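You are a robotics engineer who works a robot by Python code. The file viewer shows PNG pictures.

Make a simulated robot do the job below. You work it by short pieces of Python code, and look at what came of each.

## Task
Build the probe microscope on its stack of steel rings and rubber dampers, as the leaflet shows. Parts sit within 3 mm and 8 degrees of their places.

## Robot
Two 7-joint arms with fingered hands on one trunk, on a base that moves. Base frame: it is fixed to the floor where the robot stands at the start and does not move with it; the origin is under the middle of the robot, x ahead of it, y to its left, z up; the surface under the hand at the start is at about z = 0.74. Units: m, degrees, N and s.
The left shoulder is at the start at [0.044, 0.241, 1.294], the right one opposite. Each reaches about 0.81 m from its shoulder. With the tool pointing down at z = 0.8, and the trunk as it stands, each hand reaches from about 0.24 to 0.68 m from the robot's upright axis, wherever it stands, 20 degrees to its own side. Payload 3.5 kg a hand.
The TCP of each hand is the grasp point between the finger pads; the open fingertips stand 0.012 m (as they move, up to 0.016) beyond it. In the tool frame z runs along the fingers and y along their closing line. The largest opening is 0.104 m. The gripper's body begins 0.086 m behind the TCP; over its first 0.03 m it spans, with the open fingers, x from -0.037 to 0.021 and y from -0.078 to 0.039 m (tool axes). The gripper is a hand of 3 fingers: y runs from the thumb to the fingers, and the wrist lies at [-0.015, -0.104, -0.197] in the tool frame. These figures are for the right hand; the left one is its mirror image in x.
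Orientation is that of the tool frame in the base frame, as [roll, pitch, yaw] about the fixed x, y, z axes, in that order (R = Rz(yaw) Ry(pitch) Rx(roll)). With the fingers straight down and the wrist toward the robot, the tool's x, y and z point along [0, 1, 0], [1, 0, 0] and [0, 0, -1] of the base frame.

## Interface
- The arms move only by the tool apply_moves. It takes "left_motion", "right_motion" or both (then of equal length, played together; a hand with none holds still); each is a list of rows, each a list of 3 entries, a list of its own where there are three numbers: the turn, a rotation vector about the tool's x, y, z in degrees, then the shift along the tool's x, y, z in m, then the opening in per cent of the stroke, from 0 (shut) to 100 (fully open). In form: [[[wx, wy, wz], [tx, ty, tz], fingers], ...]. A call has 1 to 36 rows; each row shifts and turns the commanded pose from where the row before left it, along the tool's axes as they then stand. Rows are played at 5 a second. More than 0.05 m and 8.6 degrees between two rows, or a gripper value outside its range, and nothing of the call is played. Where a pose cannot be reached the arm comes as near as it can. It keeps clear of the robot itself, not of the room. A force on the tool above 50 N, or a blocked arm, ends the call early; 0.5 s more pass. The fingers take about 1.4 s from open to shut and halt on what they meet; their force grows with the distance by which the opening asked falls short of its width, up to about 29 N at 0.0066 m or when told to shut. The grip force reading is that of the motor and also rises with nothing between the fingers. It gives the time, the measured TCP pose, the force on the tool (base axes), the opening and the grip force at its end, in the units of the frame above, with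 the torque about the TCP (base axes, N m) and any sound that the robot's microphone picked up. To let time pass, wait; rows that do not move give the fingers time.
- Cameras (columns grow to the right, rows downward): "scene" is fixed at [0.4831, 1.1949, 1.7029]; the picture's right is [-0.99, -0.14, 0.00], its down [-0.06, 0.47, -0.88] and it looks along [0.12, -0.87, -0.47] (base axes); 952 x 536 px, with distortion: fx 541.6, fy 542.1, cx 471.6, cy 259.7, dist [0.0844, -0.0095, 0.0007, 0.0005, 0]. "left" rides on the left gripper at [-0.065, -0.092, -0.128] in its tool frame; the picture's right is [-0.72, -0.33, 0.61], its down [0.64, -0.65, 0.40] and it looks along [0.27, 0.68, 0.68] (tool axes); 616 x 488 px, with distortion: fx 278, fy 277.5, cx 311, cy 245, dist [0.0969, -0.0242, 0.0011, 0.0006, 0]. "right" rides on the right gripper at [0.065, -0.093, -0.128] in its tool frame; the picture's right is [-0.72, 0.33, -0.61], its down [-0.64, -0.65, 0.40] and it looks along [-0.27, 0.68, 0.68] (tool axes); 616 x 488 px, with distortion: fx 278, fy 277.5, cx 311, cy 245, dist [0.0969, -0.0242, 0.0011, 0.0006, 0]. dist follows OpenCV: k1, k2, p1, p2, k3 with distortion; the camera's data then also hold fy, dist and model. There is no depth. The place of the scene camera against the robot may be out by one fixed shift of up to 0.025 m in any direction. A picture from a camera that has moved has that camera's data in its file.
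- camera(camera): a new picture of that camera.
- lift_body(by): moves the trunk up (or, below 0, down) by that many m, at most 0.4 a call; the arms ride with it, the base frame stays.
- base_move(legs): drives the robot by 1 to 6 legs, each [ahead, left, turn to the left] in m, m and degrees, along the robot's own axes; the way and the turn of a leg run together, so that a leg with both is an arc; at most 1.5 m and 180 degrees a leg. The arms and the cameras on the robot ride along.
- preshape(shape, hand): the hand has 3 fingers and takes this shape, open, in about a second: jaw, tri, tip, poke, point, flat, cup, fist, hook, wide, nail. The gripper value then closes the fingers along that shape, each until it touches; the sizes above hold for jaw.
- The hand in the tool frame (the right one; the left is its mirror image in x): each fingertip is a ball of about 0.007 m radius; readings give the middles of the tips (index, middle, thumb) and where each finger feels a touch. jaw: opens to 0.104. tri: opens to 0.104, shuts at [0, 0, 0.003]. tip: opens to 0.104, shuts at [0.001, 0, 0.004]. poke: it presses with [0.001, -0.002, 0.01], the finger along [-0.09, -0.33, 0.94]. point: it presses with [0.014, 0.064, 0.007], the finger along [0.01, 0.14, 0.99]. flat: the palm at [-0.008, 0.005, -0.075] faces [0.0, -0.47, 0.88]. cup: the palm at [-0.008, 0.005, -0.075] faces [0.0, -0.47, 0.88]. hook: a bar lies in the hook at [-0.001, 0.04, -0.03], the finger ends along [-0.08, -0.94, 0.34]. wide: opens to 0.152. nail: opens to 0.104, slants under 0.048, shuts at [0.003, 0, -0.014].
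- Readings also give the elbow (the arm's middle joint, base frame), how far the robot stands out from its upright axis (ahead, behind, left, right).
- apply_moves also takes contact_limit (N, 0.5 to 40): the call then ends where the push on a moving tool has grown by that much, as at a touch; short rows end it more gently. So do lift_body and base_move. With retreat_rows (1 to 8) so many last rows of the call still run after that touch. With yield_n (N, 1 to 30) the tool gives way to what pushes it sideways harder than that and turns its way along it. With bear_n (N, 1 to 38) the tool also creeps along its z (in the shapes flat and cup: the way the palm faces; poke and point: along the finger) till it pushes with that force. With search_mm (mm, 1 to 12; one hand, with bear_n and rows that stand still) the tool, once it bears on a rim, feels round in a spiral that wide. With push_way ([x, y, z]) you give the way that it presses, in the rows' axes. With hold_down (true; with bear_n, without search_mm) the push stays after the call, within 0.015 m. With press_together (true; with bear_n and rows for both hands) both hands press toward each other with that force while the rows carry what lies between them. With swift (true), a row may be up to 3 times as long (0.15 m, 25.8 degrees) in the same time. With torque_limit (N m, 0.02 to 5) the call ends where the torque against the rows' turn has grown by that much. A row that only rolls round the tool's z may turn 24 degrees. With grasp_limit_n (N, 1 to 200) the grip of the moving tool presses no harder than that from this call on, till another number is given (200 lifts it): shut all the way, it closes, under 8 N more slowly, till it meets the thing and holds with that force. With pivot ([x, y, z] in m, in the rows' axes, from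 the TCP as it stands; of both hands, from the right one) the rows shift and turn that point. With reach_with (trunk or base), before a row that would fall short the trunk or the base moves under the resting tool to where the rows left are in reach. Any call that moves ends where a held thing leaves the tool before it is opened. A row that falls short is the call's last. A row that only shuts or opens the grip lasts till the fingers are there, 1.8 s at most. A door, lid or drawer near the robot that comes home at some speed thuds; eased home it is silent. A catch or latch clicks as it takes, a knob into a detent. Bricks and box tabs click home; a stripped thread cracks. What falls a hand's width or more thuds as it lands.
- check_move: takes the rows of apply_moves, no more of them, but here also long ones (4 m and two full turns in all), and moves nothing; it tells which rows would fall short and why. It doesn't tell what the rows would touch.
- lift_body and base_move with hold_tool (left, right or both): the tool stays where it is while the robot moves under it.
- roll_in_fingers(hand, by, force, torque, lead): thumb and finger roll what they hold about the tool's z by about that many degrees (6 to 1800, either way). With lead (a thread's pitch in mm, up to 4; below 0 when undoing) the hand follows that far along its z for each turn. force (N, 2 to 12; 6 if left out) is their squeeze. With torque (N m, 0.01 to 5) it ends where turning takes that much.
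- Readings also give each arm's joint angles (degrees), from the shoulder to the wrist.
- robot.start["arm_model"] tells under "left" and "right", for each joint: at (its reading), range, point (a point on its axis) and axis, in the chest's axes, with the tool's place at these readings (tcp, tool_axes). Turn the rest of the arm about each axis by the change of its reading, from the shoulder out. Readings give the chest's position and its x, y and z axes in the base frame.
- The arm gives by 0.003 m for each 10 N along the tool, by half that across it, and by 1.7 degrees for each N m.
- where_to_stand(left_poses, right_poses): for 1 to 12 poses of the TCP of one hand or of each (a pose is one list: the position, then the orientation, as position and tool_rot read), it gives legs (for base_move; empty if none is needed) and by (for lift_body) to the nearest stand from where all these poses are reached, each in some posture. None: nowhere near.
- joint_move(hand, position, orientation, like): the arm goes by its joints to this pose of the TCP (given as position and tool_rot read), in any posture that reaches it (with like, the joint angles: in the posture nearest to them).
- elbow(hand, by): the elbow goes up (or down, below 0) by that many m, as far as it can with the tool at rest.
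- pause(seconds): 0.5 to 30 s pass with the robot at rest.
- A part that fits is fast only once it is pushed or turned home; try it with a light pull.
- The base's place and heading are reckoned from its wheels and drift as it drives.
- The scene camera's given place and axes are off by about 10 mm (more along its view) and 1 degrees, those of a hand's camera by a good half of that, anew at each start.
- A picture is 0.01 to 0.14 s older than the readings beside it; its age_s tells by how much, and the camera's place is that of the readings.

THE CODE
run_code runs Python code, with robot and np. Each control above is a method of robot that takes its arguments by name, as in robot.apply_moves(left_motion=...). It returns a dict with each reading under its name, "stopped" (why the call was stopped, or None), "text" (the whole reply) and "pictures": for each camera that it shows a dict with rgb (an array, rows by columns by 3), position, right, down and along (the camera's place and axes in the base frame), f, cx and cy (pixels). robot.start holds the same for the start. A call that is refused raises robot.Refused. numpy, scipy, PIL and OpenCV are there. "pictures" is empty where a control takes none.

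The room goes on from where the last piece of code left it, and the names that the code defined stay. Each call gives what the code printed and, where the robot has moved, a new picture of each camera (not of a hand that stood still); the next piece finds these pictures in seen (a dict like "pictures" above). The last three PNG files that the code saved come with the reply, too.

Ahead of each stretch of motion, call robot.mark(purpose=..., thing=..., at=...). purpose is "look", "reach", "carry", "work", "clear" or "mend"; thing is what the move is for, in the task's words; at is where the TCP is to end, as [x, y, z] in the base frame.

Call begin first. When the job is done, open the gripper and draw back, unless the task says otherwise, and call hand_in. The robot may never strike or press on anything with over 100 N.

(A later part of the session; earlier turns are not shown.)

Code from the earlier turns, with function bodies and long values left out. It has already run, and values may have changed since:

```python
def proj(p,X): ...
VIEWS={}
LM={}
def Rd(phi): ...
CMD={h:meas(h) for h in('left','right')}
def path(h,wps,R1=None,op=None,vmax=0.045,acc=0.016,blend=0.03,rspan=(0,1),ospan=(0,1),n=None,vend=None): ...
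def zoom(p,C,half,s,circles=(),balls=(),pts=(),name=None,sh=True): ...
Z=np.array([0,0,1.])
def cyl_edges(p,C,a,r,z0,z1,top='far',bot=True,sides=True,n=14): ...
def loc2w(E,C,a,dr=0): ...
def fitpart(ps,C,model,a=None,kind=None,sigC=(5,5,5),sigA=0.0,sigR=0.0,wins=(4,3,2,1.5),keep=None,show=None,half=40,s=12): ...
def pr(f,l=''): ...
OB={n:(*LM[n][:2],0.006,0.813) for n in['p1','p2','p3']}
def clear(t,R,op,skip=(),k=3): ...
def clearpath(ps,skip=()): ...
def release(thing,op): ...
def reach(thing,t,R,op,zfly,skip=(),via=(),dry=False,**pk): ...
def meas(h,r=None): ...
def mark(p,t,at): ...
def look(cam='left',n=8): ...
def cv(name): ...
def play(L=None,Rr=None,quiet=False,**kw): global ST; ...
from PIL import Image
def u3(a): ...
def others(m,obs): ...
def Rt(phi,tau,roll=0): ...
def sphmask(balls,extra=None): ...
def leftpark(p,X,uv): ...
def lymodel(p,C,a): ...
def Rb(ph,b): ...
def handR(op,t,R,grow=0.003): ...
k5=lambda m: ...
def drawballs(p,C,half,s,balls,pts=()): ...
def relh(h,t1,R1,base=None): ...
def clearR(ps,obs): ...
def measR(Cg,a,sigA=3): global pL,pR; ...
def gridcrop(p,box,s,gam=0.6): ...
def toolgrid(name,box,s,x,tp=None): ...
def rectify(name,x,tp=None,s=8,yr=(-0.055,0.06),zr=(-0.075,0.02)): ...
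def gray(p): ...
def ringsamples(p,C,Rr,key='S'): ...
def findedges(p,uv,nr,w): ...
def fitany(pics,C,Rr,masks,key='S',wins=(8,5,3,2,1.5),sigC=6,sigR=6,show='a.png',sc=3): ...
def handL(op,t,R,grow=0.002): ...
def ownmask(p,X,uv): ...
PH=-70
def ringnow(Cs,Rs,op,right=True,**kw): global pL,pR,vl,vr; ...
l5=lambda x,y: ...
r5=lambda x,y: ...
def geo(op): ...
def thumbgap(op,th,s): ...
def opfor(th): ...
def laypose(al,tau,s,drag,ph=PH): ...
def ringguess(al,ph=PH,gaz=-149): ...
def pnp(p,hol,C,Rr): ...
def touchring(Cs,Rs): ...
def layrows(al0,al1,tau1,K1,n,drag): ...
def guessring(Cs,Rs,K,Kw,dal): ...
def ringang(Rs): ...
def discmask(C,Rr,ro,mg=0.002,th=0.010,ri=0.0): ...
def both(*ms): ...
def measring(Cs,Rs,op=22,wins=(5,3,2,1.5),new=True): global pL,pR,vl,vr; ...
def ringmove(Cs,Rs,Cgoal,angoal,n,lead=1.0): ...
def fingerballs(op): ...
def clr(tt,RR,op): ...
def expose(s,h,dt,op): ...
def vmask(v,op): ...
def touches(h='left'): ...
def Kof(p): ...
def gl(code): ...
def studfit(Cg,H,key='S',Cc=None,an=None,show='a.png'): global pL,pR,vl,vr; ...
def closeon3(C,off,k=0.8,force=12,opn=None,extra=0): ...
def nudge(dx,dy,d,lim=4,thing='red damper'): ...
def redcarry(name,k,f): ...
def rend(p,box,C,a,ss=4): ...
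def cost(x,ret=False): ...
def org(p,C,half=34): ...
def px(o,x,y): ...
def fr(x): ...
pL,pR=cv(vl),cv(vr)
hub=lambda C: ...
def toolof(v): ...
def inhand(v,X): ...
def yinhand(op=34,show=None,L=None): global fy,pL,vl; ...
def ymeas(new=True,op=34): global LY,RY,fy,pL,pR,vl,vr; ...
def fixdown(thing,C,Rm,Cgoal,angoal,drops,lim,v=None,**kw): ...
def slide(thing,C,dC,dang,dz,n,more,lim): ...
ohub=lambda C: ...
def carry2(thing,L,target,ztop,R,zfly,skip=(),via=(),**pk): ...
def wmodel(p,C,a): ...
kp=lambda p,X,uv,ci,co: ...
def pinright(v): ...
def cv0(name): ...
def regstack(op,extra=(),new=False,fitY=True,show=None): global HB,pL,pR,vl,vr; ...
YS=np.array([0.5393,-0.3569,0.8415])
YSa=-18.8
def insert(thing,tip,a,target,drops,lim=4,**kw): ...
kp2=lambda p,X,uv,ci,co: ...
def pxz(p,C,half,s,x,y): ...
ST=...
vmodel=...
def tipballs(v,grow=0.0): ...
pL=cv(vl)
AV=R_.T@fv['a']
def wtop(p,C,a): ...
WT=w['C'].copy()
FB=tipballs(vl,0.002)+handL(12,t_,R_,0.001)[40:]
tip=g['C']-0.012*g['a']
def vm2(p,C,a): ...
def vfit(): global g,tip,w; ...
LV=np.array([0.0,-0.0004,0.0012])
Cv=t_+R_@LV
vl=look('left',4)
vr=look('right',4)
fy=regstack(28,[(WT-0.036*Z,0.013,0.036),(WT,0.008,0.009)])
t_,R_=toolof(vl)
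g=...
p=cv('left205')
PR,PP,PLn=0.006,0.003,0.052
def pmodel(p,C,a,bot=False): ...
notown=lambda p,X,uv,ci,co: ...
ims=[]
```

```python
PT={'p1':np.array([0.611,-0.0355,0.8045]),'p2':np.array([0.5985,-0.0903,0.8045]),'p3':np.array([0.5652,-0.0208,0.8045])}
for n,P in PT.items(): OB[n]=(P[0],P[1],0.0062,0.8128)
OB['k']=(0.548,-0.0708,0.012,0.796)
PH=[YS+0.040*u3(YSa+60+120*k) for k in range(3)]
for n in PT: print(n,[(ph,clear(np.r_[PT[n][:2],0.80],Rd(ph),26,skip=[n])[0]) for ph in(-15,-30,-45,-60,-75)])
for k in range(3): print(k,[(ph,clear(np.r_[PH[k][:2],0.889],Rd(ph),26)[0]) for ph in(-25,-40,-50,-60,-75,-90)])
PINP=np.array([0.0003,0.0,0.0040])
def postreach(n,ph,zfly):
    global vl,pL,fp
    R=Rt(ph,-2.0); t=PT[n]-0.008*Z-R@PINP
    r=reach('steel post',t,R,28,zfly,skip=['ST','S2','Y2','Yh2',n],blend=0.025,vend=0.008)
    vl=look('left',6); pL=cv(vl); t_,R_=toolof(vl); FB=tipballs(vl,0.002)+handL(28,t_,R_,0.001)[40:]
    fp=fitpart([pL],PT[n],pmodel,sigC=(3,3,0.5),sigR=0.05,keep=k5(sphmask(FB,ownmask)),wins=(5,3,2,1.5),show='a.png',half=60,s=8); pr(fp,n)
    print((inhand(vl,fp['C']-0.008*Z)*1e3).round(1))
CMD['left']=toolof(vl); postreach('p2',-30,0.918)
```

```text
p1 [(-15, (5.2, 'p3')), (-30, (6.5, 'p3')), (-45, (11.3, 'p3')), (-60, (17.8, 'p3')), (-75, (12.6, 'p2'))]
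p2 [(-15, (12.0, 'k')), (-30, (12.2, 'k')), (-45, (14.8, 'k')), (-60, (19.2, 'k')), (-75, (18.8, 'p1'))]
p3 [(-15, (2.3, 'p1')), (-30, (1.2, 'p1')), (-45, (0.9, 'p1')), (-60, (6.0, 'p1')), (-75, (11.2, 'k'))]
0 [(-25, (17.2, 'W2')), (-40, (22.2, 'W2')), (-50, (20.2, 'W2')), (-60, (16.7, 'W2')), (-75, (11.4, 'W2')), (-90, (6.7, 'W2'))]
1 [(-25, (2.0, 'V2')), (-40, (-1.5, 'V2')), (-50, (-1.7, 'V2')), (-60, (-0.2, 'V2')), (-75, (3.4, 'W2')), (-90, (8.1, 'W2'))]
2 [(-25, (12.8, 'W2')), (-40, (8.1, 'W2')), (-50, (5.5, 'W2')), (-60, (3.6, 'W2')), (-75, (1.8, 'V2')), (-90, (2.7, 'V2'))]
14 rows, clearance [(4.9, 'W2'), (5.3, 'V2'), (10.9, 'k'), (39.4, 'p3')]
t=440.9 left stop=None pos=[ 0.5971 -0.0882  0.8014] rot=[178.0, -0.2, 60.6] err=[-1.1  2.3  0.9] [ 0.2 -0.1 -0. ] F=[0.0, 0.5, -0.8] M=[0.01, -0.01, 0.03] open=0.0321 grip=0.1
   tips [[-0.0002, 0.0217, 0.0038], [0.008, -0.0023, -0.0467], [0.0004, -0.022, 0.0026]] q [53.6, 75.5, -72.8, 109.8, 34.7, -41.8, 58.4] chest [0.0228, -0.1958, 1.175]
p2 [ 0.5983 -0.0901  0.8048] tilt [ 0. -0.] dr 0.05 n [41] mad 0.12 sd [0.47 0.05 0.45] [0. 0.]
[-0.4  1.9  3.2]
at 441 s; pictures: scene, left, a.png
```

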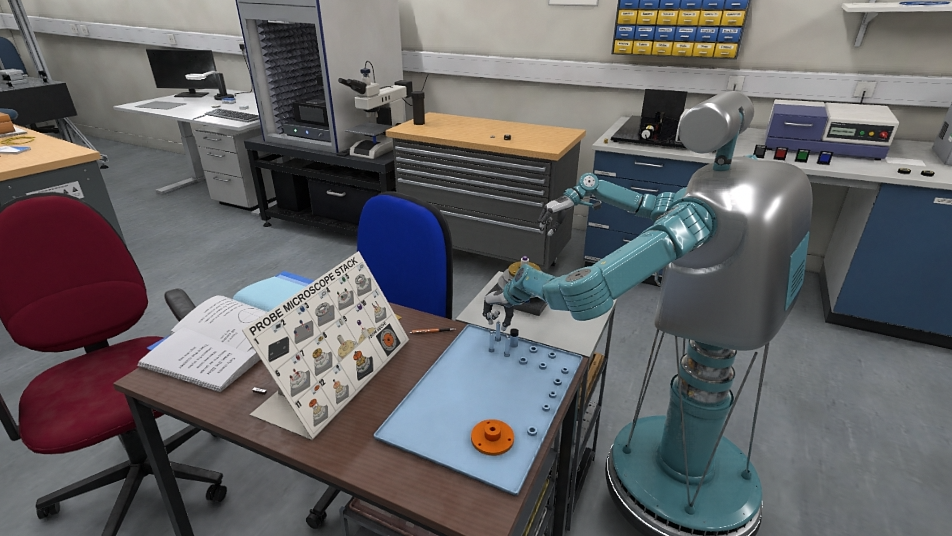

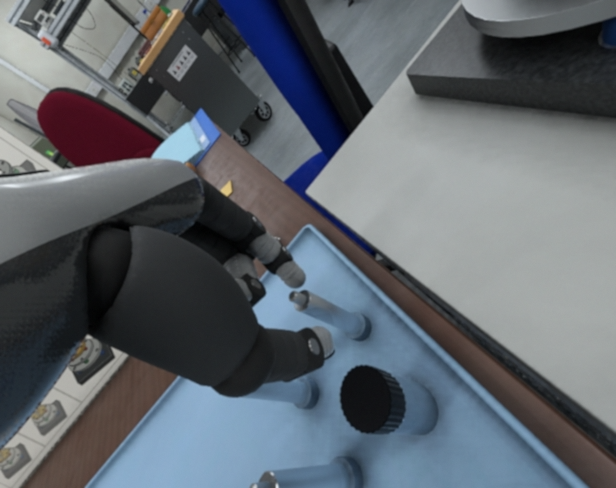

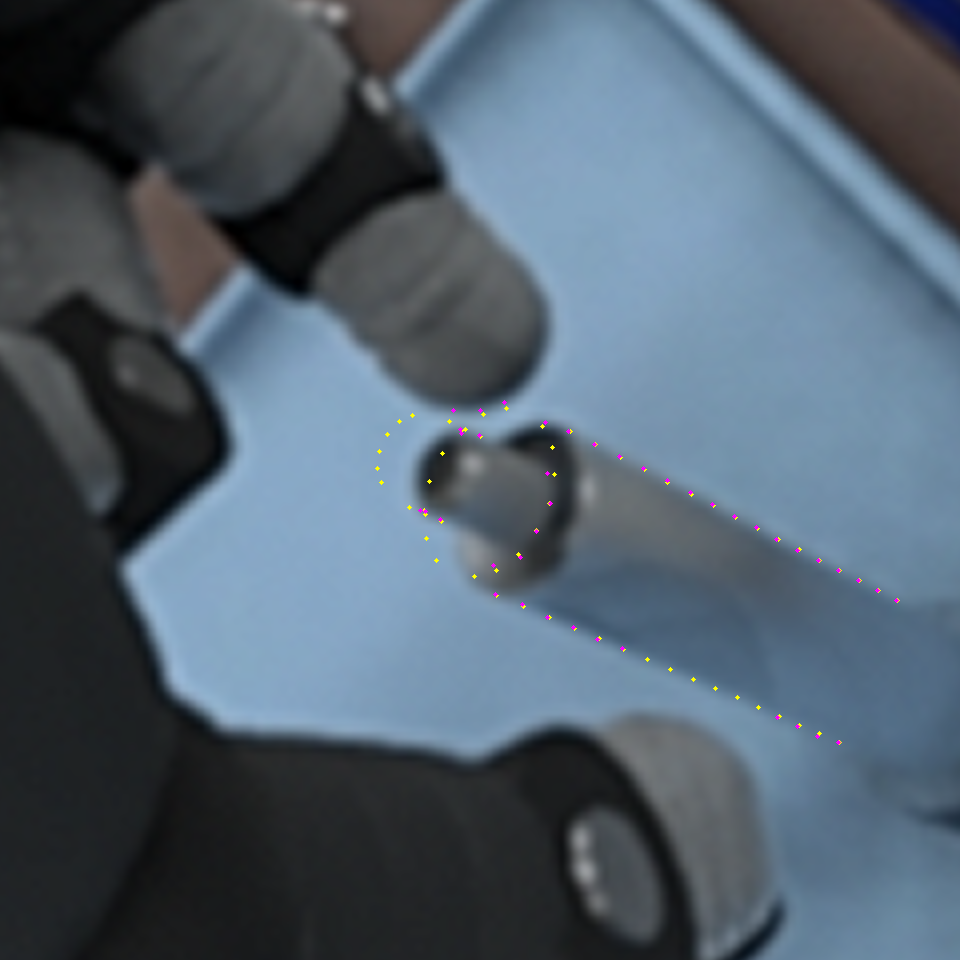

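```python
from scipy.ndimage import map_coordinates
def support(p,C,a,model,keep=None):
    E=np.array(model(p,C,a)); X,T,U=loc2w(E,C,a,0); uv=proj(p,X); t=proj(p,X+T*1e-4)-uv; t/=np.linalg.norm(t,axis=1)[:,None]; nr=np.c_[-t[:,1],t[:,0]]
    I=p['rgb'].astype(np.float32); s=lambda q:np.stack([map_coordinates(I[...,c],q[:,::-1].T,order=1,mode='nearest') for c in range(3)],1)
    g=np.linalg.norm(s(uv+nr*0.8)-s(uv-nr*0.8),axis=1); ok=np.ones(len(X),bool) if keep is None else keep(p,X,uv)
    return float((np.minimum(g,45)*ok).sum())
def pmodel2(p,C,a):
    E=cyl_edges(p,C,a,PR,-PLn+0.002,-0.002,top=None,bot=False,sides=14)+cyl_edges(p,C,a,PR-0.0002,-0.001,-0.0003,top='all',bot=False,sides=False,n=8)
    E+=cyl_edges(p,C,a,PP,0.001,0.0072,top=None,bot=False,sides=3)+cyl_edges(p,C,a,PP-0.0004,0.007,0.0078,top='far',bot=False,sides=False,n=10)
    return E
def pcollar(p,C,a): return pmodel2(p,C,a)+cyl_edges(p,C,a,0.008,-0.0595,-0.0535,top=None,bot=True,sides=2,n=12)
def coarse(p,C,a,model,mask,rng=6,lat=2.5):
    d=C-p['position']; d[2]=0; d/=np.linalg.norm(d); e=np.cross(Z,d)
    best=max((support(p,C+d*i*1e-3+e*j*1e-3,a,model,mask),i,j) for i in np.arange(-rng,rng+.1,0.5) for j in np.arange(-lat,lat+.1,0.4)); print('coarse',np.round(best,1)); return C+d*best[1]*1e-3+e*best[2]*1e-3
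def postfit(n):
    global fp,FB
    t_,R_=toolof(vl); FB=tipballs(vl,0.002)+handL(ST['left_opening']/0.104*100-3,t_,R_,0.001)[40:]; m=sphmask(FB,ownmask)
    C=coarse(pL,PT[n],Z,pmodel2,m)
    fp=fitpart([pL],C,pcollar,sigC=(2,2,1.5),sigR=0.05,keep=k5(m),wins=(2,1.5,1.2),show='c.png',half=75,s=7); pr(fp,n)
    print((inhand(vl,fp['C']-0.008*Z)*1e3).round(1),'tool z',t_[2].round(4),meas('left')[0][2].round(4),CMD['left'][0][2].round(4))
    Image.fromarray(zoom(pL,fp['C']-0.02*Z,60,9,circles=[(fp['C'],0.006),(fp['C']+0.008*Z,0.003),(fp['C']-0.0535*Z,0.008),(fp['C']-0.0595*Z,0.008)],balls=[(b[:3],b[3]) for b in tipballs(vl)])).save('a.png')
postfit('p2')
```

```text
coarse [2074.1   -3.     0.3]
p2 [ 0.5962 -0.0903  0.8031] tilt [-0. -0.] dr -0.03 n [54] mad 0.09 sd [0.75 0.08 0.72] [0. 0.]
[-1.6  0.2  4.9] tool z 0.8 0.8014 0.8012
at 441 s; pictures: c.png, a.png
```

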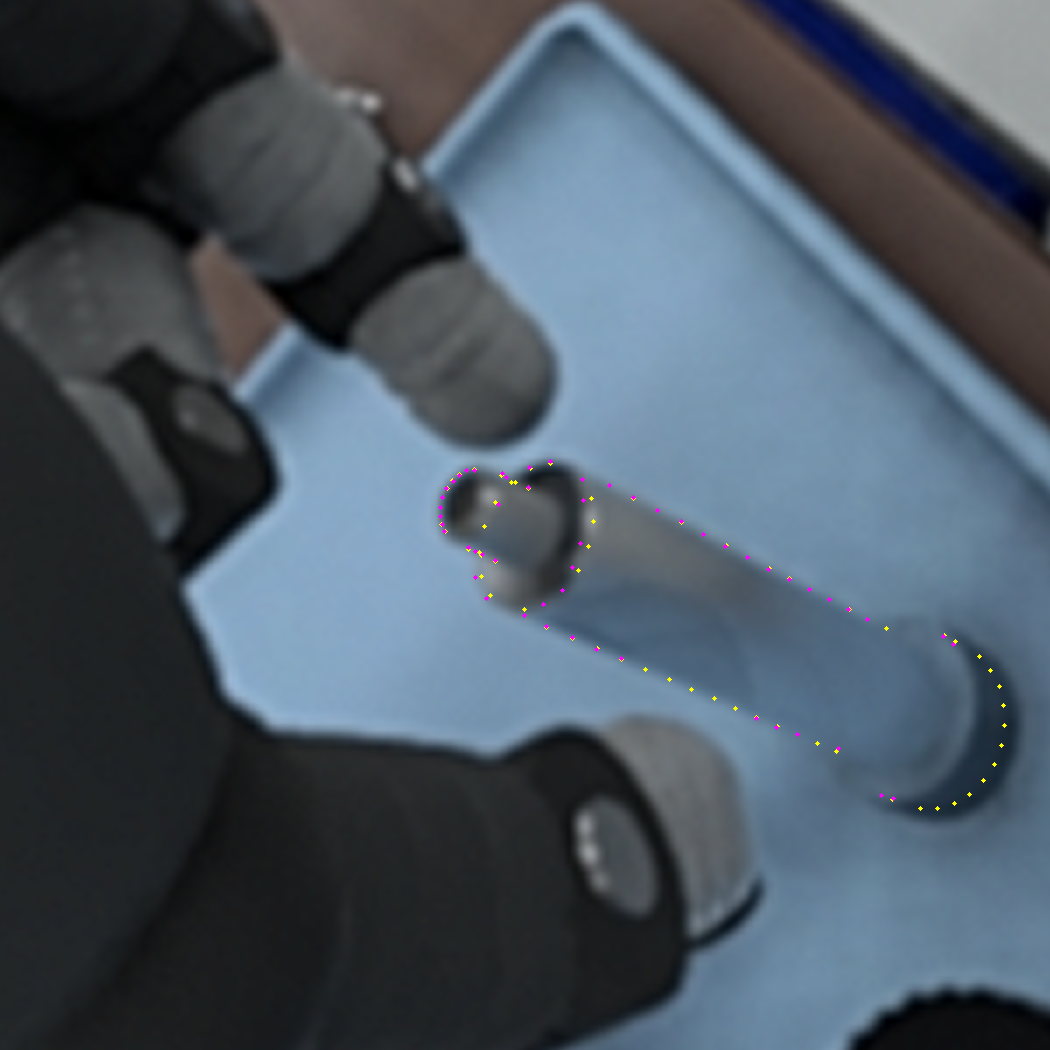

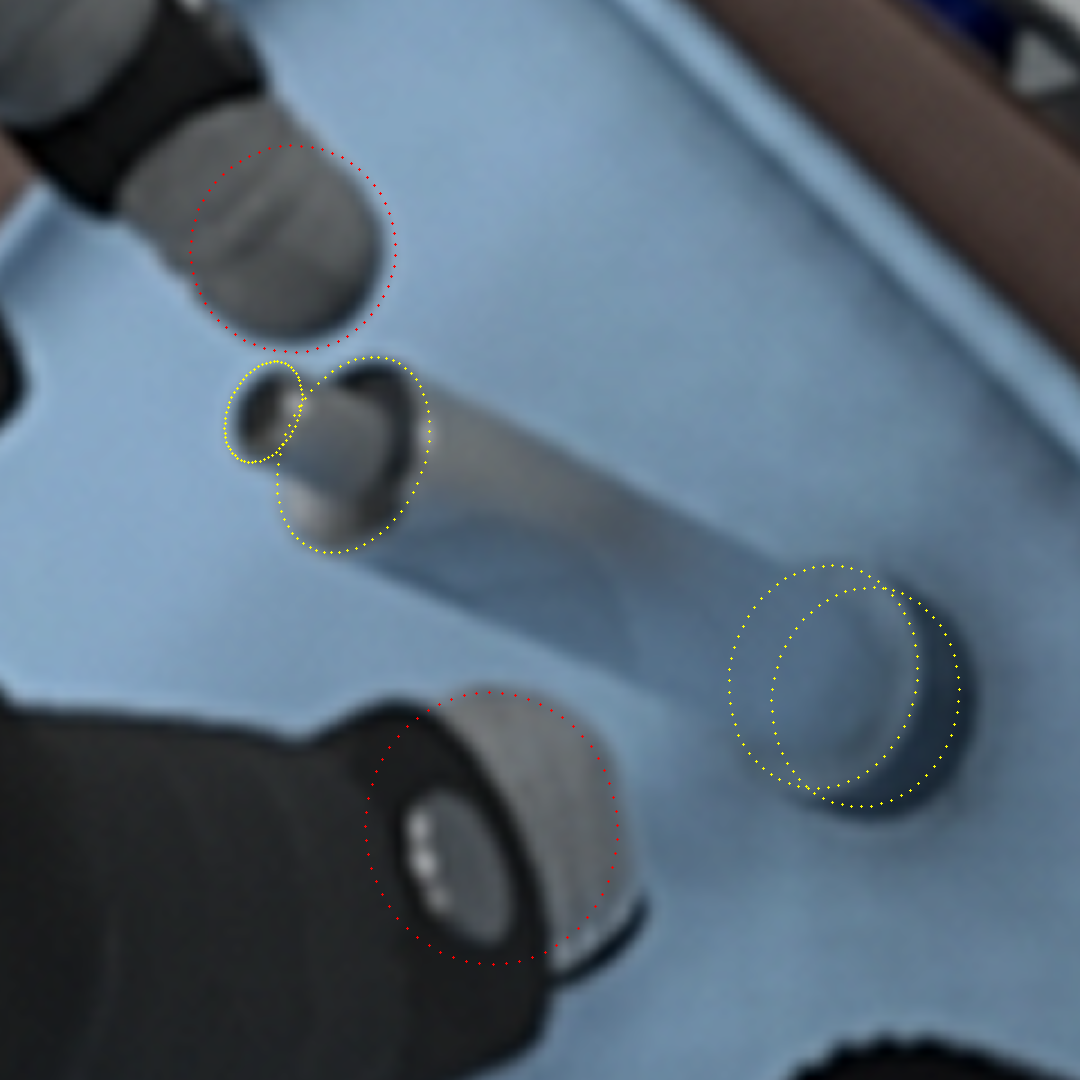

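```python
PINP=np.array([0.0013,0.0002,0.0042])
def pinch(X,force,op=20,zkeep=True,n=2):
    t_,R_=toolof(vl); d=inhand(vl,X)-PINP
    if zkeep: d[2]=0
    p,Q=CMD['left']; dw=R_@d; print('shift',(d*1e3).round(1))
    return play(([(p+dw,Q,op)] if np.linalg.norm(d)>0.0006 else [])+[(p+dw,Q,0)]*n,grasp_limit_n=force)
r=pinch(fp['C']-0.008*Z,8,n=3)
vl=look('left',4); pL=cv(vl); PT['p2']=fp['C']*[1,1,0]+[0,0,0.8045]; postfit('p2')
```

```text
shift [-2.9 -0.   0. ]
t=443.4 left stop=None pos=[ 0.5959 -0.0895  0.8008] rot=[177.9, -0.2, 60.7] err=[-0.3  2.7 -0.4] [ 0.  -0.2  0. ] F=[0.1, 0.7, -0.8] M=[-0.06, -0.01, -0.03] open=0.01 grip=8.1
   tips [[-0.0008, 0.0092, 0.0037], [0.008, -0.0036, -0.0561], [-0.0002, -0.0129, 0.0013]] q [53.5, 75.3, -72.7, 110.1, 34.3, -42.1, 58.8] chest [0.0228, -0.1959, 1.175]
   > left_mean force: [-0.02, 0.08, -0.15]
   > left_touch: [[-0.0008, 0.0038, 0.0029], -, [0.0009, -0.0073, 0.003]]
coarse [903.6  -0.5  -0.5]
p2 [ 0.5938 -0.0906  0.8066] tilt [0. 0.] dr -0.02 n [41] mad 0.12 sd [0.29 0.06 0.32] [0. 0.]
[-1.1 -2.4  2.3] tool z 0.801 0.8008 0.8011
at 443 s; pictures: scene, left, c.png, a.png
```

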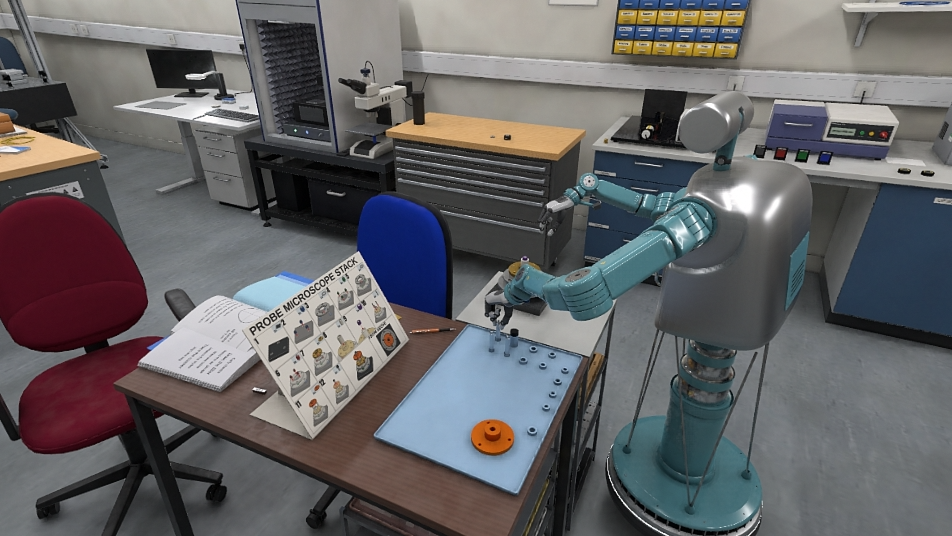

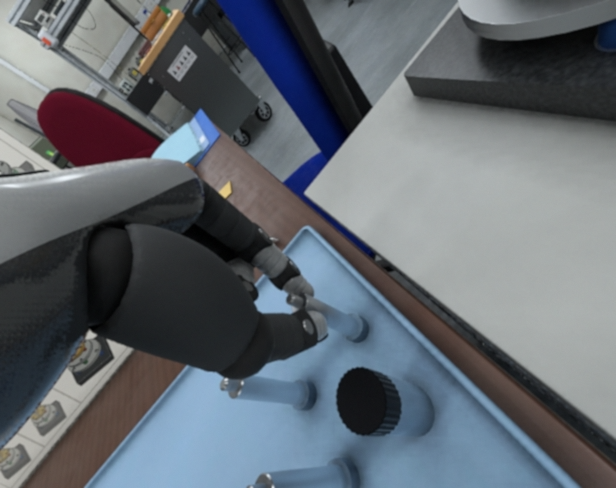

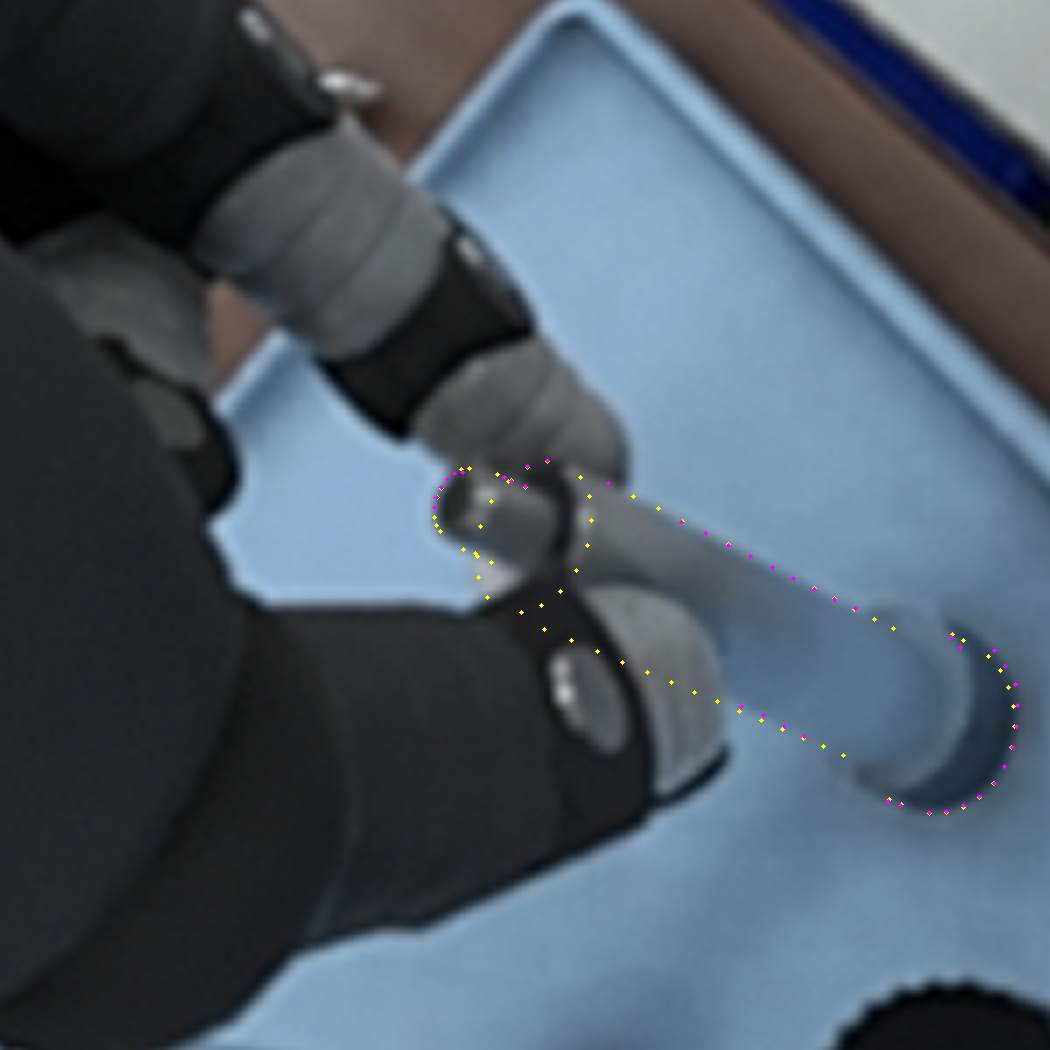

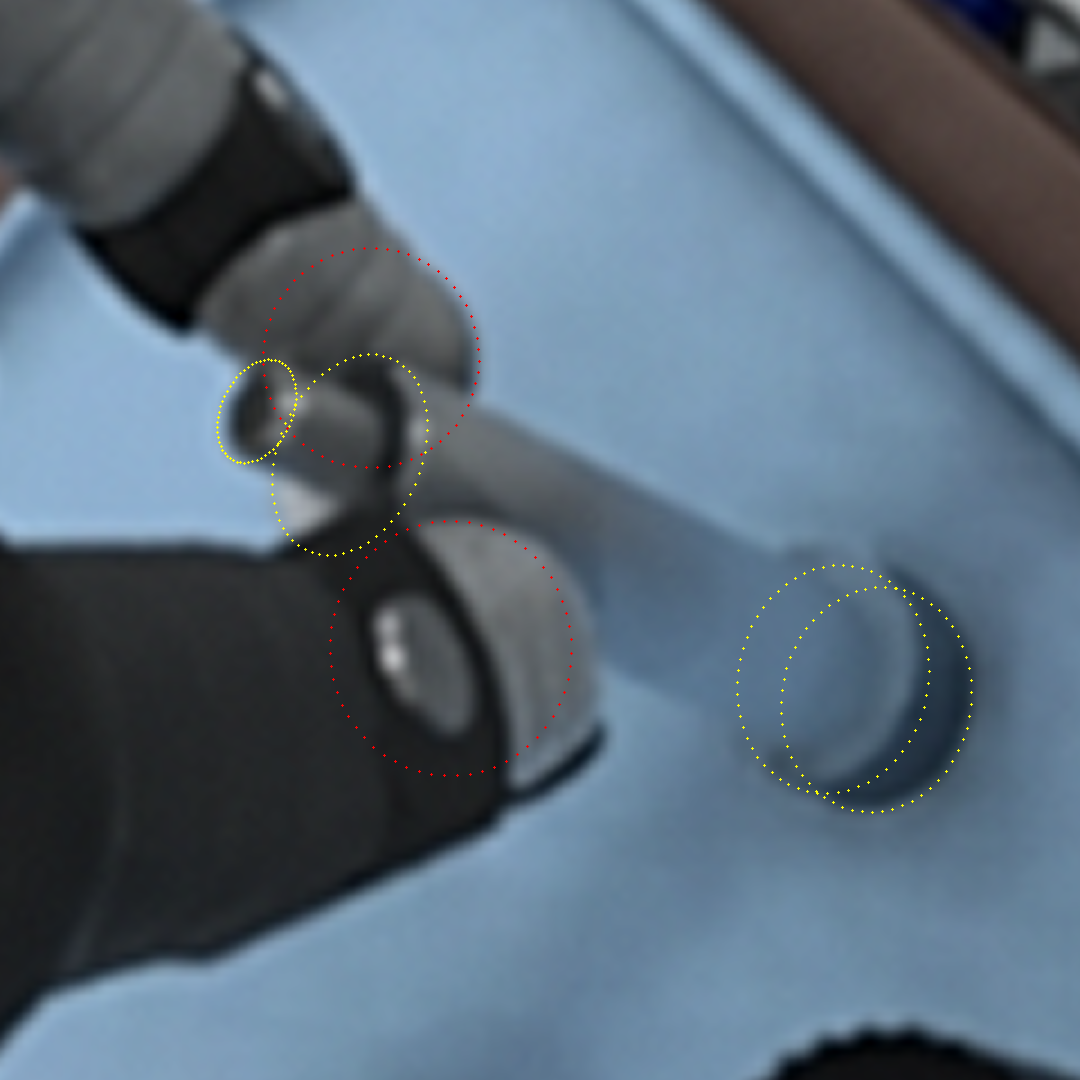

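```python
def pcollar(p,C,a): return pmodel2(p,C,a)+cyl_edges(p,C,a,0.008,-0.0598,-0.052,top=None,bot=True,sides=2,n=12)
def pheld(p,C,a):
    E=cyl_edges(p,C,a,PR,-PLn+0.0015,-0.002,top=None,bot=False,sides=18)+cyl_edges(p,C,a,PR-0.0002,-PLn+0.0003,-0.03,top=None,bot=True,sides=False,n=8)
    E+=cyl_edges(p,C,a,PP,0.001,0.0072,top=None,bot=False,sides=3)+cyl_edges(p,C,a,PP-0.0004,0.007,0.0078,top='far',bot=False,sides=False,n=8)
    E+=cyl_edges(p,C,a,0.003,-0.0592,-0.054,top=None,bot=False,sides=3)+cyl_edges(p,C,a,0.0027,-0.0597,-0.054,top=None,bot=True,sides=False,n=6)
    return E
POSTS=[]
def postcarry(n,k,ph):
    global LP,AP,r
    t0,R0=CMD['left']; AP=R0.T@Z; LP=np.array([0.0012,-0.0012,0.004])+AP*0.008; OB.pop(n,None)
    R=Rt(ph,-2.0); t=PH[k]+0.0655*Z-R@LP
    ps=path('left',[t0+0.03*Z,[t0[0],t0[1]-0.01,0.917],*VIA,[t[0],t[1],0.922],t],R,0,blend=0.04,acc=0.008,vend=0.006,vmax=0.04,rspan=(0.25,0.85)); c=clearpath(ps,['ST','S2','Y2','Yh2']); print(len(ps),c)
    # clearance of the hanging post
    best=(1e9,''); prev=t0
    for q,Q,_ in ps:
        for s in(0.25,0.5,0.75,1):
            X=prev+(q-prev)*s+Q@LP-0.060*Z
            for m,(x,y,rr,z) in OB.items():
                dr=np.hypot(X[0]-x,X[1]-y)-rr-0.006; dz=X[2]-z; d=np.hypot(max(dr,0),max(dz,0)) if (dr>0 or dz>0) else max(dr,dz); best=min(best,(round(d*1e3,1),m))
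        prev=q
    print('post clearance',best); assert best[0]>3 and c[0][0]>3
    mark('carry','steel post',t-0.013*Z); r=play(ps)
def postmeas(k,new=True,show=True):
    global vl,vr,fy,g,tip,LP,AP,FB
    if new: vl=look('left',5); vr=look('right',5); pinright(vr)
    t_,R_=toolof(vl); C=t_+R_@LP
    fy=regstack(10,[(WT-0.036*Z,0.013,0.036),(WT,0.008,0.009),(C-0.06*Z,0.006,0.03),(C-0.03*Z,0.006,0.03)]+[(h+z*Z,0.006,0.03) for h in POSTS for z in(0,0.03)])
    t_,R_=toolof(vl); C=t_+R_@LP; a=R_@AP; FB=tipballs(vl,0.002)+handL(8,t_,R_,0.001)[40:]
    occ=[(YS,0.0185,0.014),(WT-0.022*Z,0.013,0.022),(WT,0.008,0.008)]+[(h+z*Z,0.006,0.03) for h in POSTS for z in(0,0.03)]
    def m(p,X,uv): return others(sphmask(FB,ownmask) if p is pL else sphmask(FB),occ)(p,X,uv)&(X[:,2]>YS[2]+0.0005)
    g=fitpart([pL,pR],C,pheld,a=a,sigC=(1.5,1.5,1.5),sigA=2,sigR=0.05,keep=k5(m),wins=(3,2,1.5,1.2),show='a.png' if show else None,half=75,s=6); pr(g)
    tip=g['C']-0.060*g['a']; print('shoulder',((g['C']-PH[k])*1e3).round(2),'tip',((tip-PH[k])*1e3).round(2),'in hand',(inhand(vl,g['C'])*1e3).round(1),'guess',(LP*1e3).round(1))
    Image.fromarray(np.hstack([zoom(p,PH[k]+0.008*Z,26,17,circles=[(PH[k],0.004),(tip,0.0027,(255,0,0)),(tip+0.008*g['a'],0.0058,(255,0,0))]) for p in(pL,pR)])).save('b.png')
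VIA=[]; postcarry('p2',0,-50); postmeas(0)
```

```text
15 [(22.5, 'V2'), (22.7, 'k'), (22.9, 'W2'), (35.2, 'p1')]
post clearance (np.float64(5.5), 'Y2')
t=446.9 left stop=None pos=[ 0.5679 -0.3312  0.9031] rot=[178.1, -0.1, 40.7] err=[-1.3  1.   0.1] [ 0.1 -0.   0.1] F=[-0.1, -0.3, 0.0] M=[-0.01, -0.02, 0.01] open=0.01 grip=7.8
   tips [[-0.0008, 0.0092, 0.0037], [0.0078, -0.0036, -0.0587], [-0.0002, -0.0129, 0.0013]] q [75.8, 41.5, -72.2, 99.2, 49.4, -63.4, 40.1] chest [0.0229, -0.1959, 1.1745]
   > left_touch: [[-0.0005, 0.004, 0.0033], -, [0.0, -0.0066, 0.0031]]
left248 [-0.06  0.11 -0.02] [-0.  -0.2  1.6] mad 0.3 of:0.5 on:0.1
[ 0.5393 -0.3571  0.8176] 40.45 {'ro': np.float64(69.49), 'ri': np.float64(30.11), 'ho': np.float64(5.7), 'hi': np.float64(4.62), 'Ro': np.float64(57.0), 'Ri': np.float64(40.99), 'e_on': np.float64(-0.31), 'e_f': np.float64(0.1)}
right249 [-0.02 -0.   -0.01] [ 0.  -0.2  0. ] mad 0.12 i1n:2.2 of:0.0 on:0.2
[ 0.5393 -0.3571  0.8176] 40.45 {'ro': np.float64(69.49), 'ri': np.float64(30.11), 'ho': np.float64(5.7), 'hi': np.float64(4.62), 'Ro': np.float64(57.0), 'Ri': np.float64(40.99), 'e_on': np.float64(-0.31), 'e_f': np.float64(0.1)}
ring Y [ 0.5392 -0.357   0.8415] ang -18.89 tilt [-0.02  0.02] dr [0.09 0.   0.22 0.25] n [148] mad [0.14] sd [0.06 0.05 0.13] [0.05 0.05 0.06]
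 [ 0.5687 -0.3315  0.9069] tilt [-0.1  0.3] dr -0.04 n [42, 14] mad 0.13 sd [0.16 0.09 0.17] [0.2 0.1]
shoulder [-0.73 -0.97 65.39] tip [-0.6  -1.26  5.39] in hand [ 0.  -1.  -4.5] guess [ 1.2 -0.9 -4. ]
at 447 s; pictures: scene, left, a.png, b.png
```

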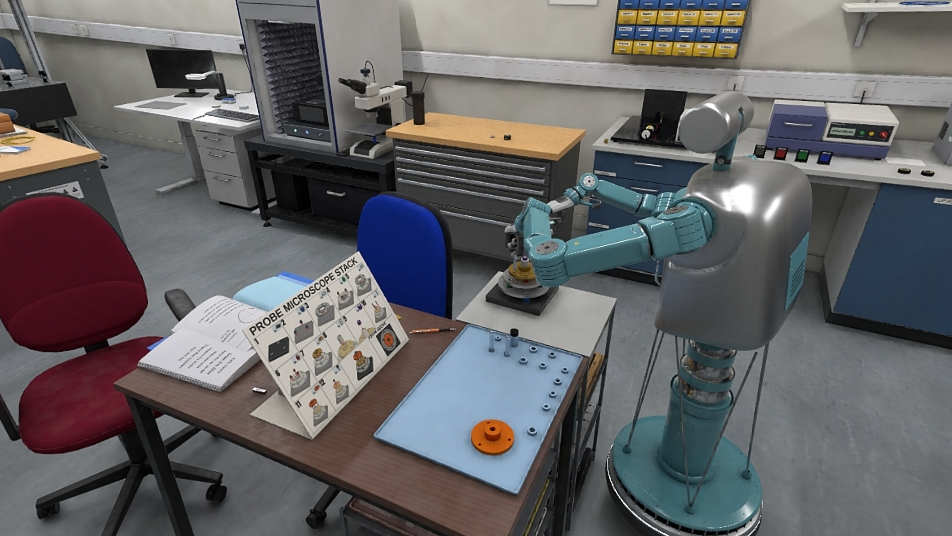

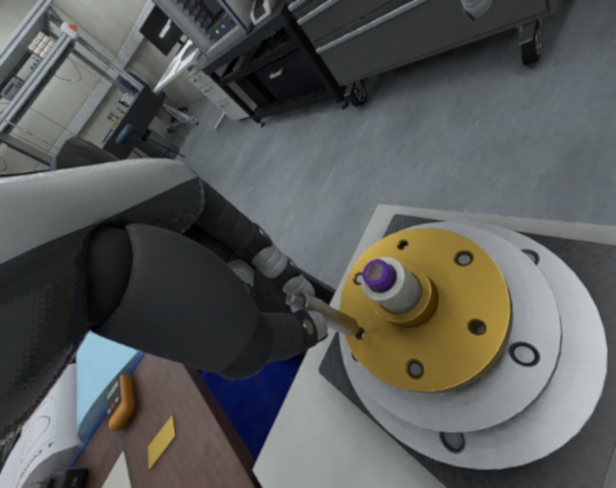

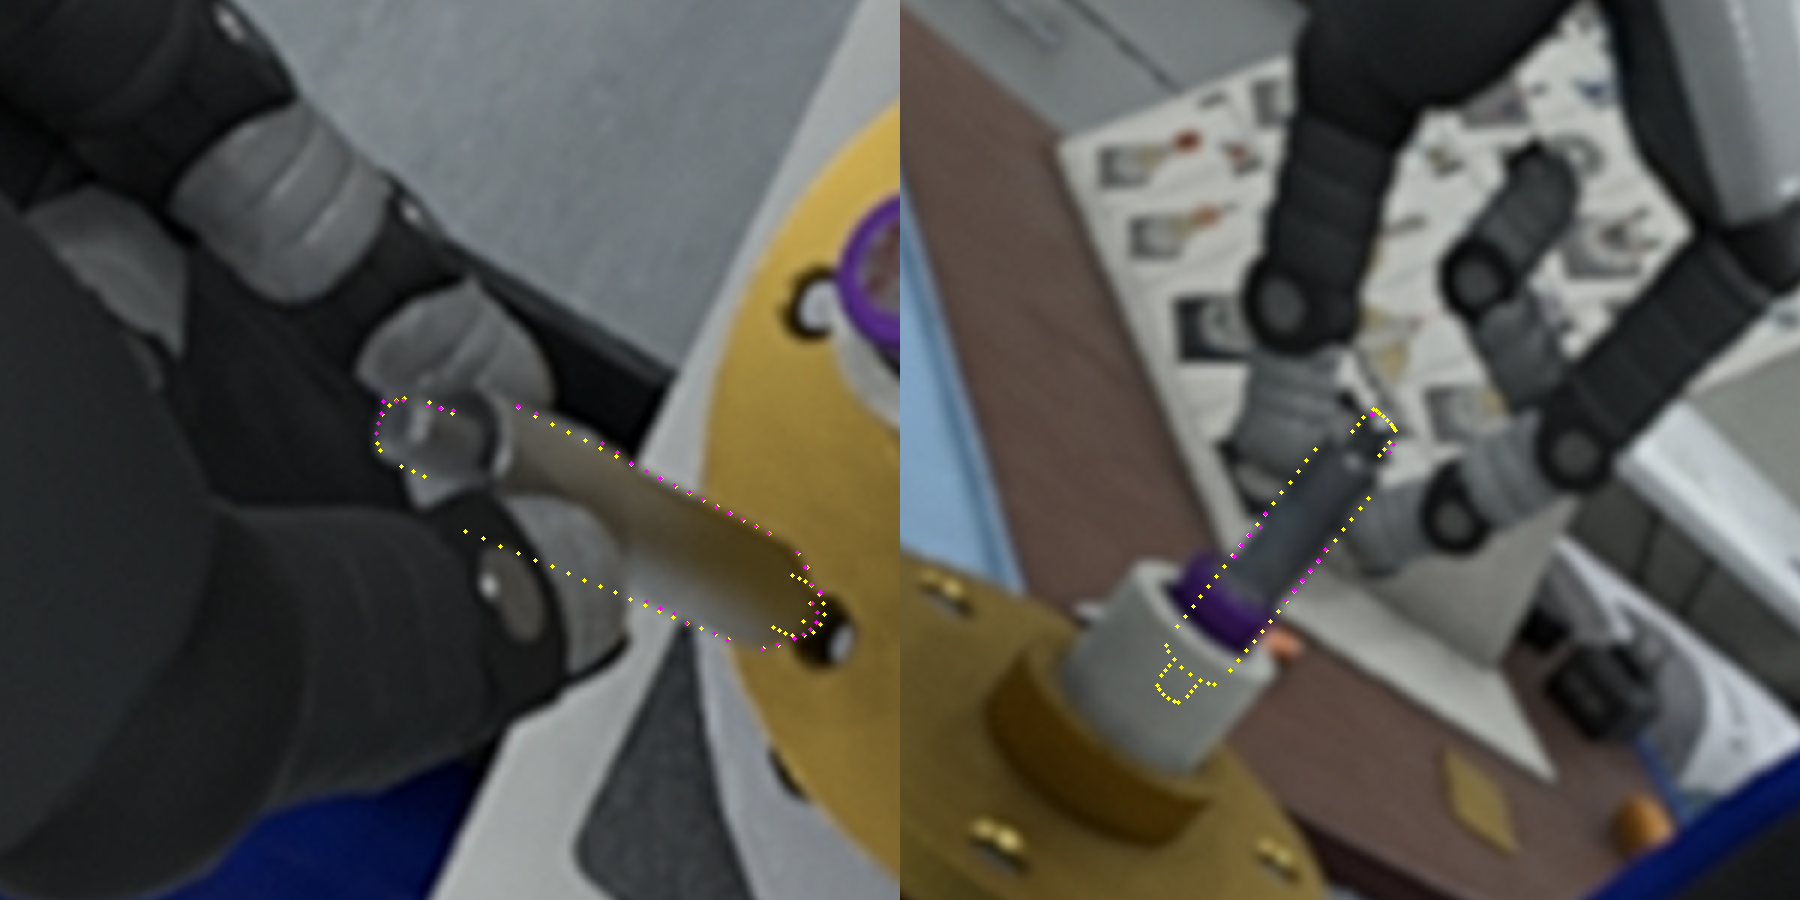

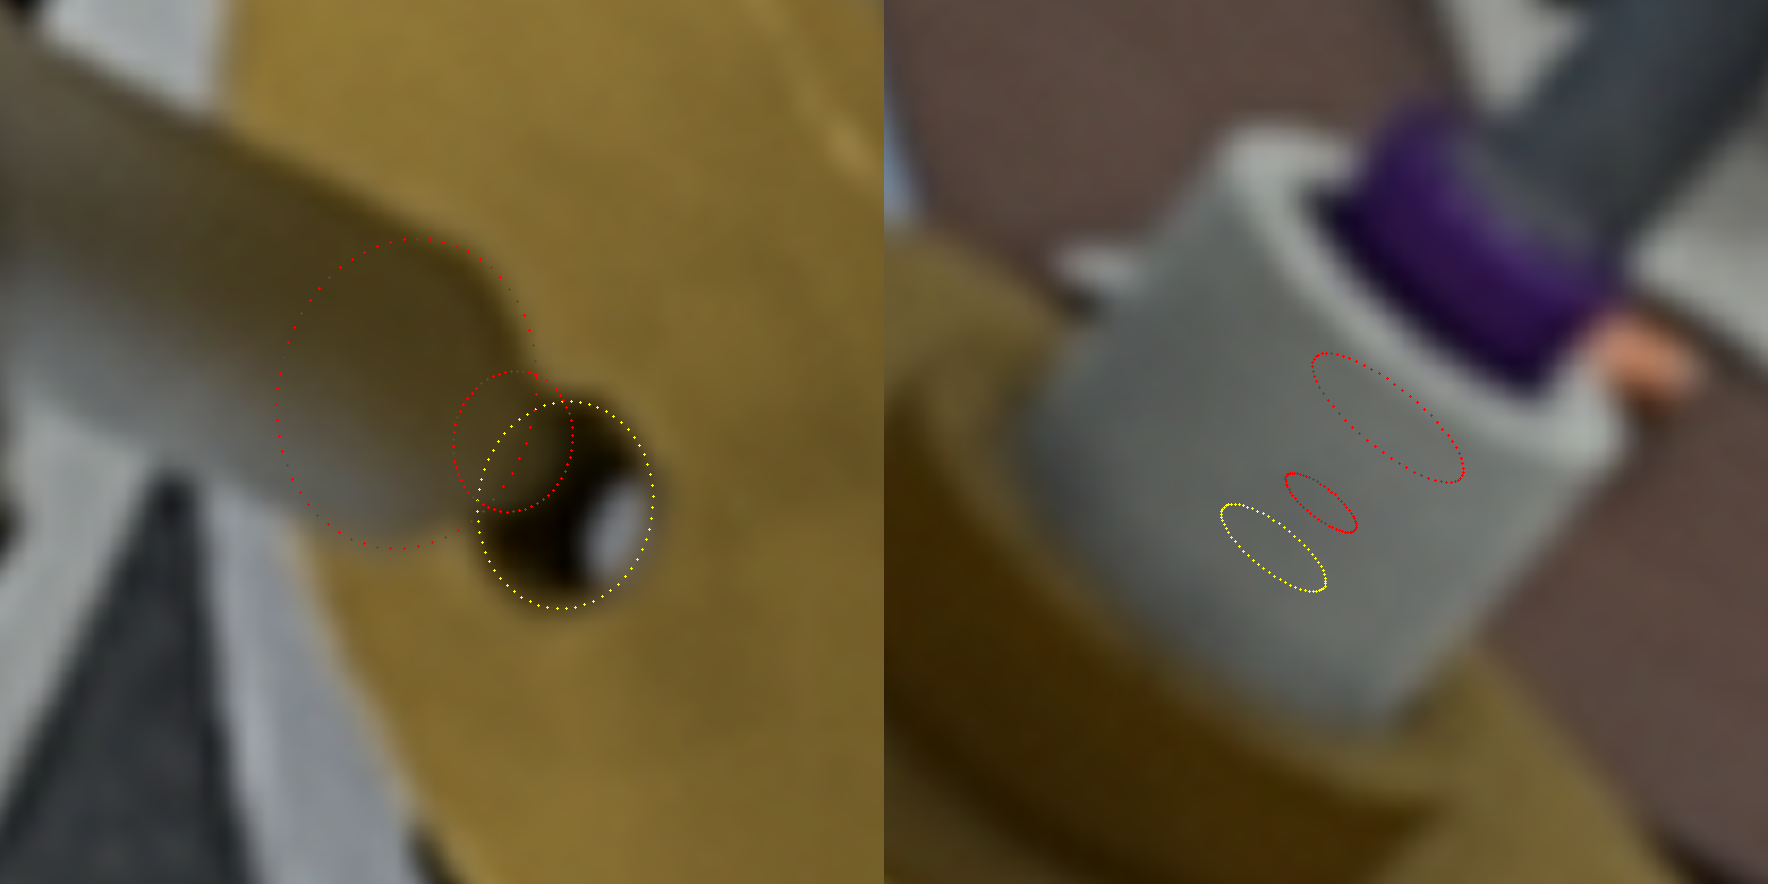

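```python
def postin(k):
    global LP,AP,r
    t_,R_=toolof(vl); LP=inhand(vl,g['C']); AP=R_.T@g['a']; gap=tip[2]-YS[2]
    r=insert('steel post',tip,g['a'],PH[k],[gap*0.2,gap*0.55,gap,gap+0.0025,gap+0.0055,gap+0.008,gap+0.0105],3.0)
    postmeas(k)
postin(0)
```

```text
t=449.1 left stop=stopped in row 7 (left hand): the force on the tool changed by as much as was asked; the commanded pose now lies on the row's line, as far along as the tool got pos=[ 0.5684 -0.33    0.889 ] rot=[178.1, -0.1, 40.7] err=[-1.7  1.5  2.4] [-0.2 -0.1  0.1] F=[0.1, -0.7, 1.3] M=[-0.01, 0.0, 0.01] open=0.01 grip=8.1
   tips [[-0.0008, 0.0092, 0.0037], [0.0078, -0.0036, -0.0587], [-0.0002, -0.0129, 0.0013]] q [74.3, 41.4, -72.5, 98.3, 48.2, -61.9, 40.0] chest [0.0228, -0.1959, 1.1745]
   > left_touch: [[-0.0008, 0.0038, 0.0036], -, [-0.0002, -0.007, 0.0028]]
left250 [-0.08 -0.06  0.06] [ 0.4 -0.2  0.9] mad 0.23 of:0.2 on:0.0
[ 0.5393 -0.3571  0.8176] 40.45 {'ro': np.float64(69.49), 'ri': np.float64(30.11), 'ho': np.float64(5.7), 'hi': np.float64(4.62), 'Ro': np.float64(57.0), 'Ri': np.float64(40.99), 'e_on': np.float64(-0.31), 'e_f': np.float64(0.1)}
right251 [-0.02  0.   -0.01] [ 0.  -0.2  0.1] mad 0.13 i1n:1.8 of:0.0 on:0.1
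[ 0.5393 -0.3571  0.8176] 40.45 {'ro': np.float64(69.49), 'ri': np.float64(30.11), 'ho': np.float64(5.7), 'hi': np.float64(4.62), 'Ro': np.float64(57.0), 'Ri': np.float64(40.99), 'e_on': np.float64(-0.31), 'e_f': np.float64(0.1)}
ring Y [ 0.5392 -0.3572  0.8414] ang -18.96 tilt [-0.02  0.02] dr [ 0.08 -0.    0.24  0.29] n [144] mad [0.12] sd [0.06 0.05 0.12] [0.04 0.05 0.05]
 [ 0.5695 -0.331   0.8939] tilt [0. 0.] dr -0.01 n [37, 8] mad 0.08 sd [0.16 0.08 0.18] [0.2 0.1]
shoulder [ 0.11 -0.46 52.35] tip [ 0.07 -0.51 -7.65] in hand [-0.2 -1.2 -5. ] guess [ 0.  -1.  -4.5]
at 449 s; pictures: scene, left, a.png, b.png
```

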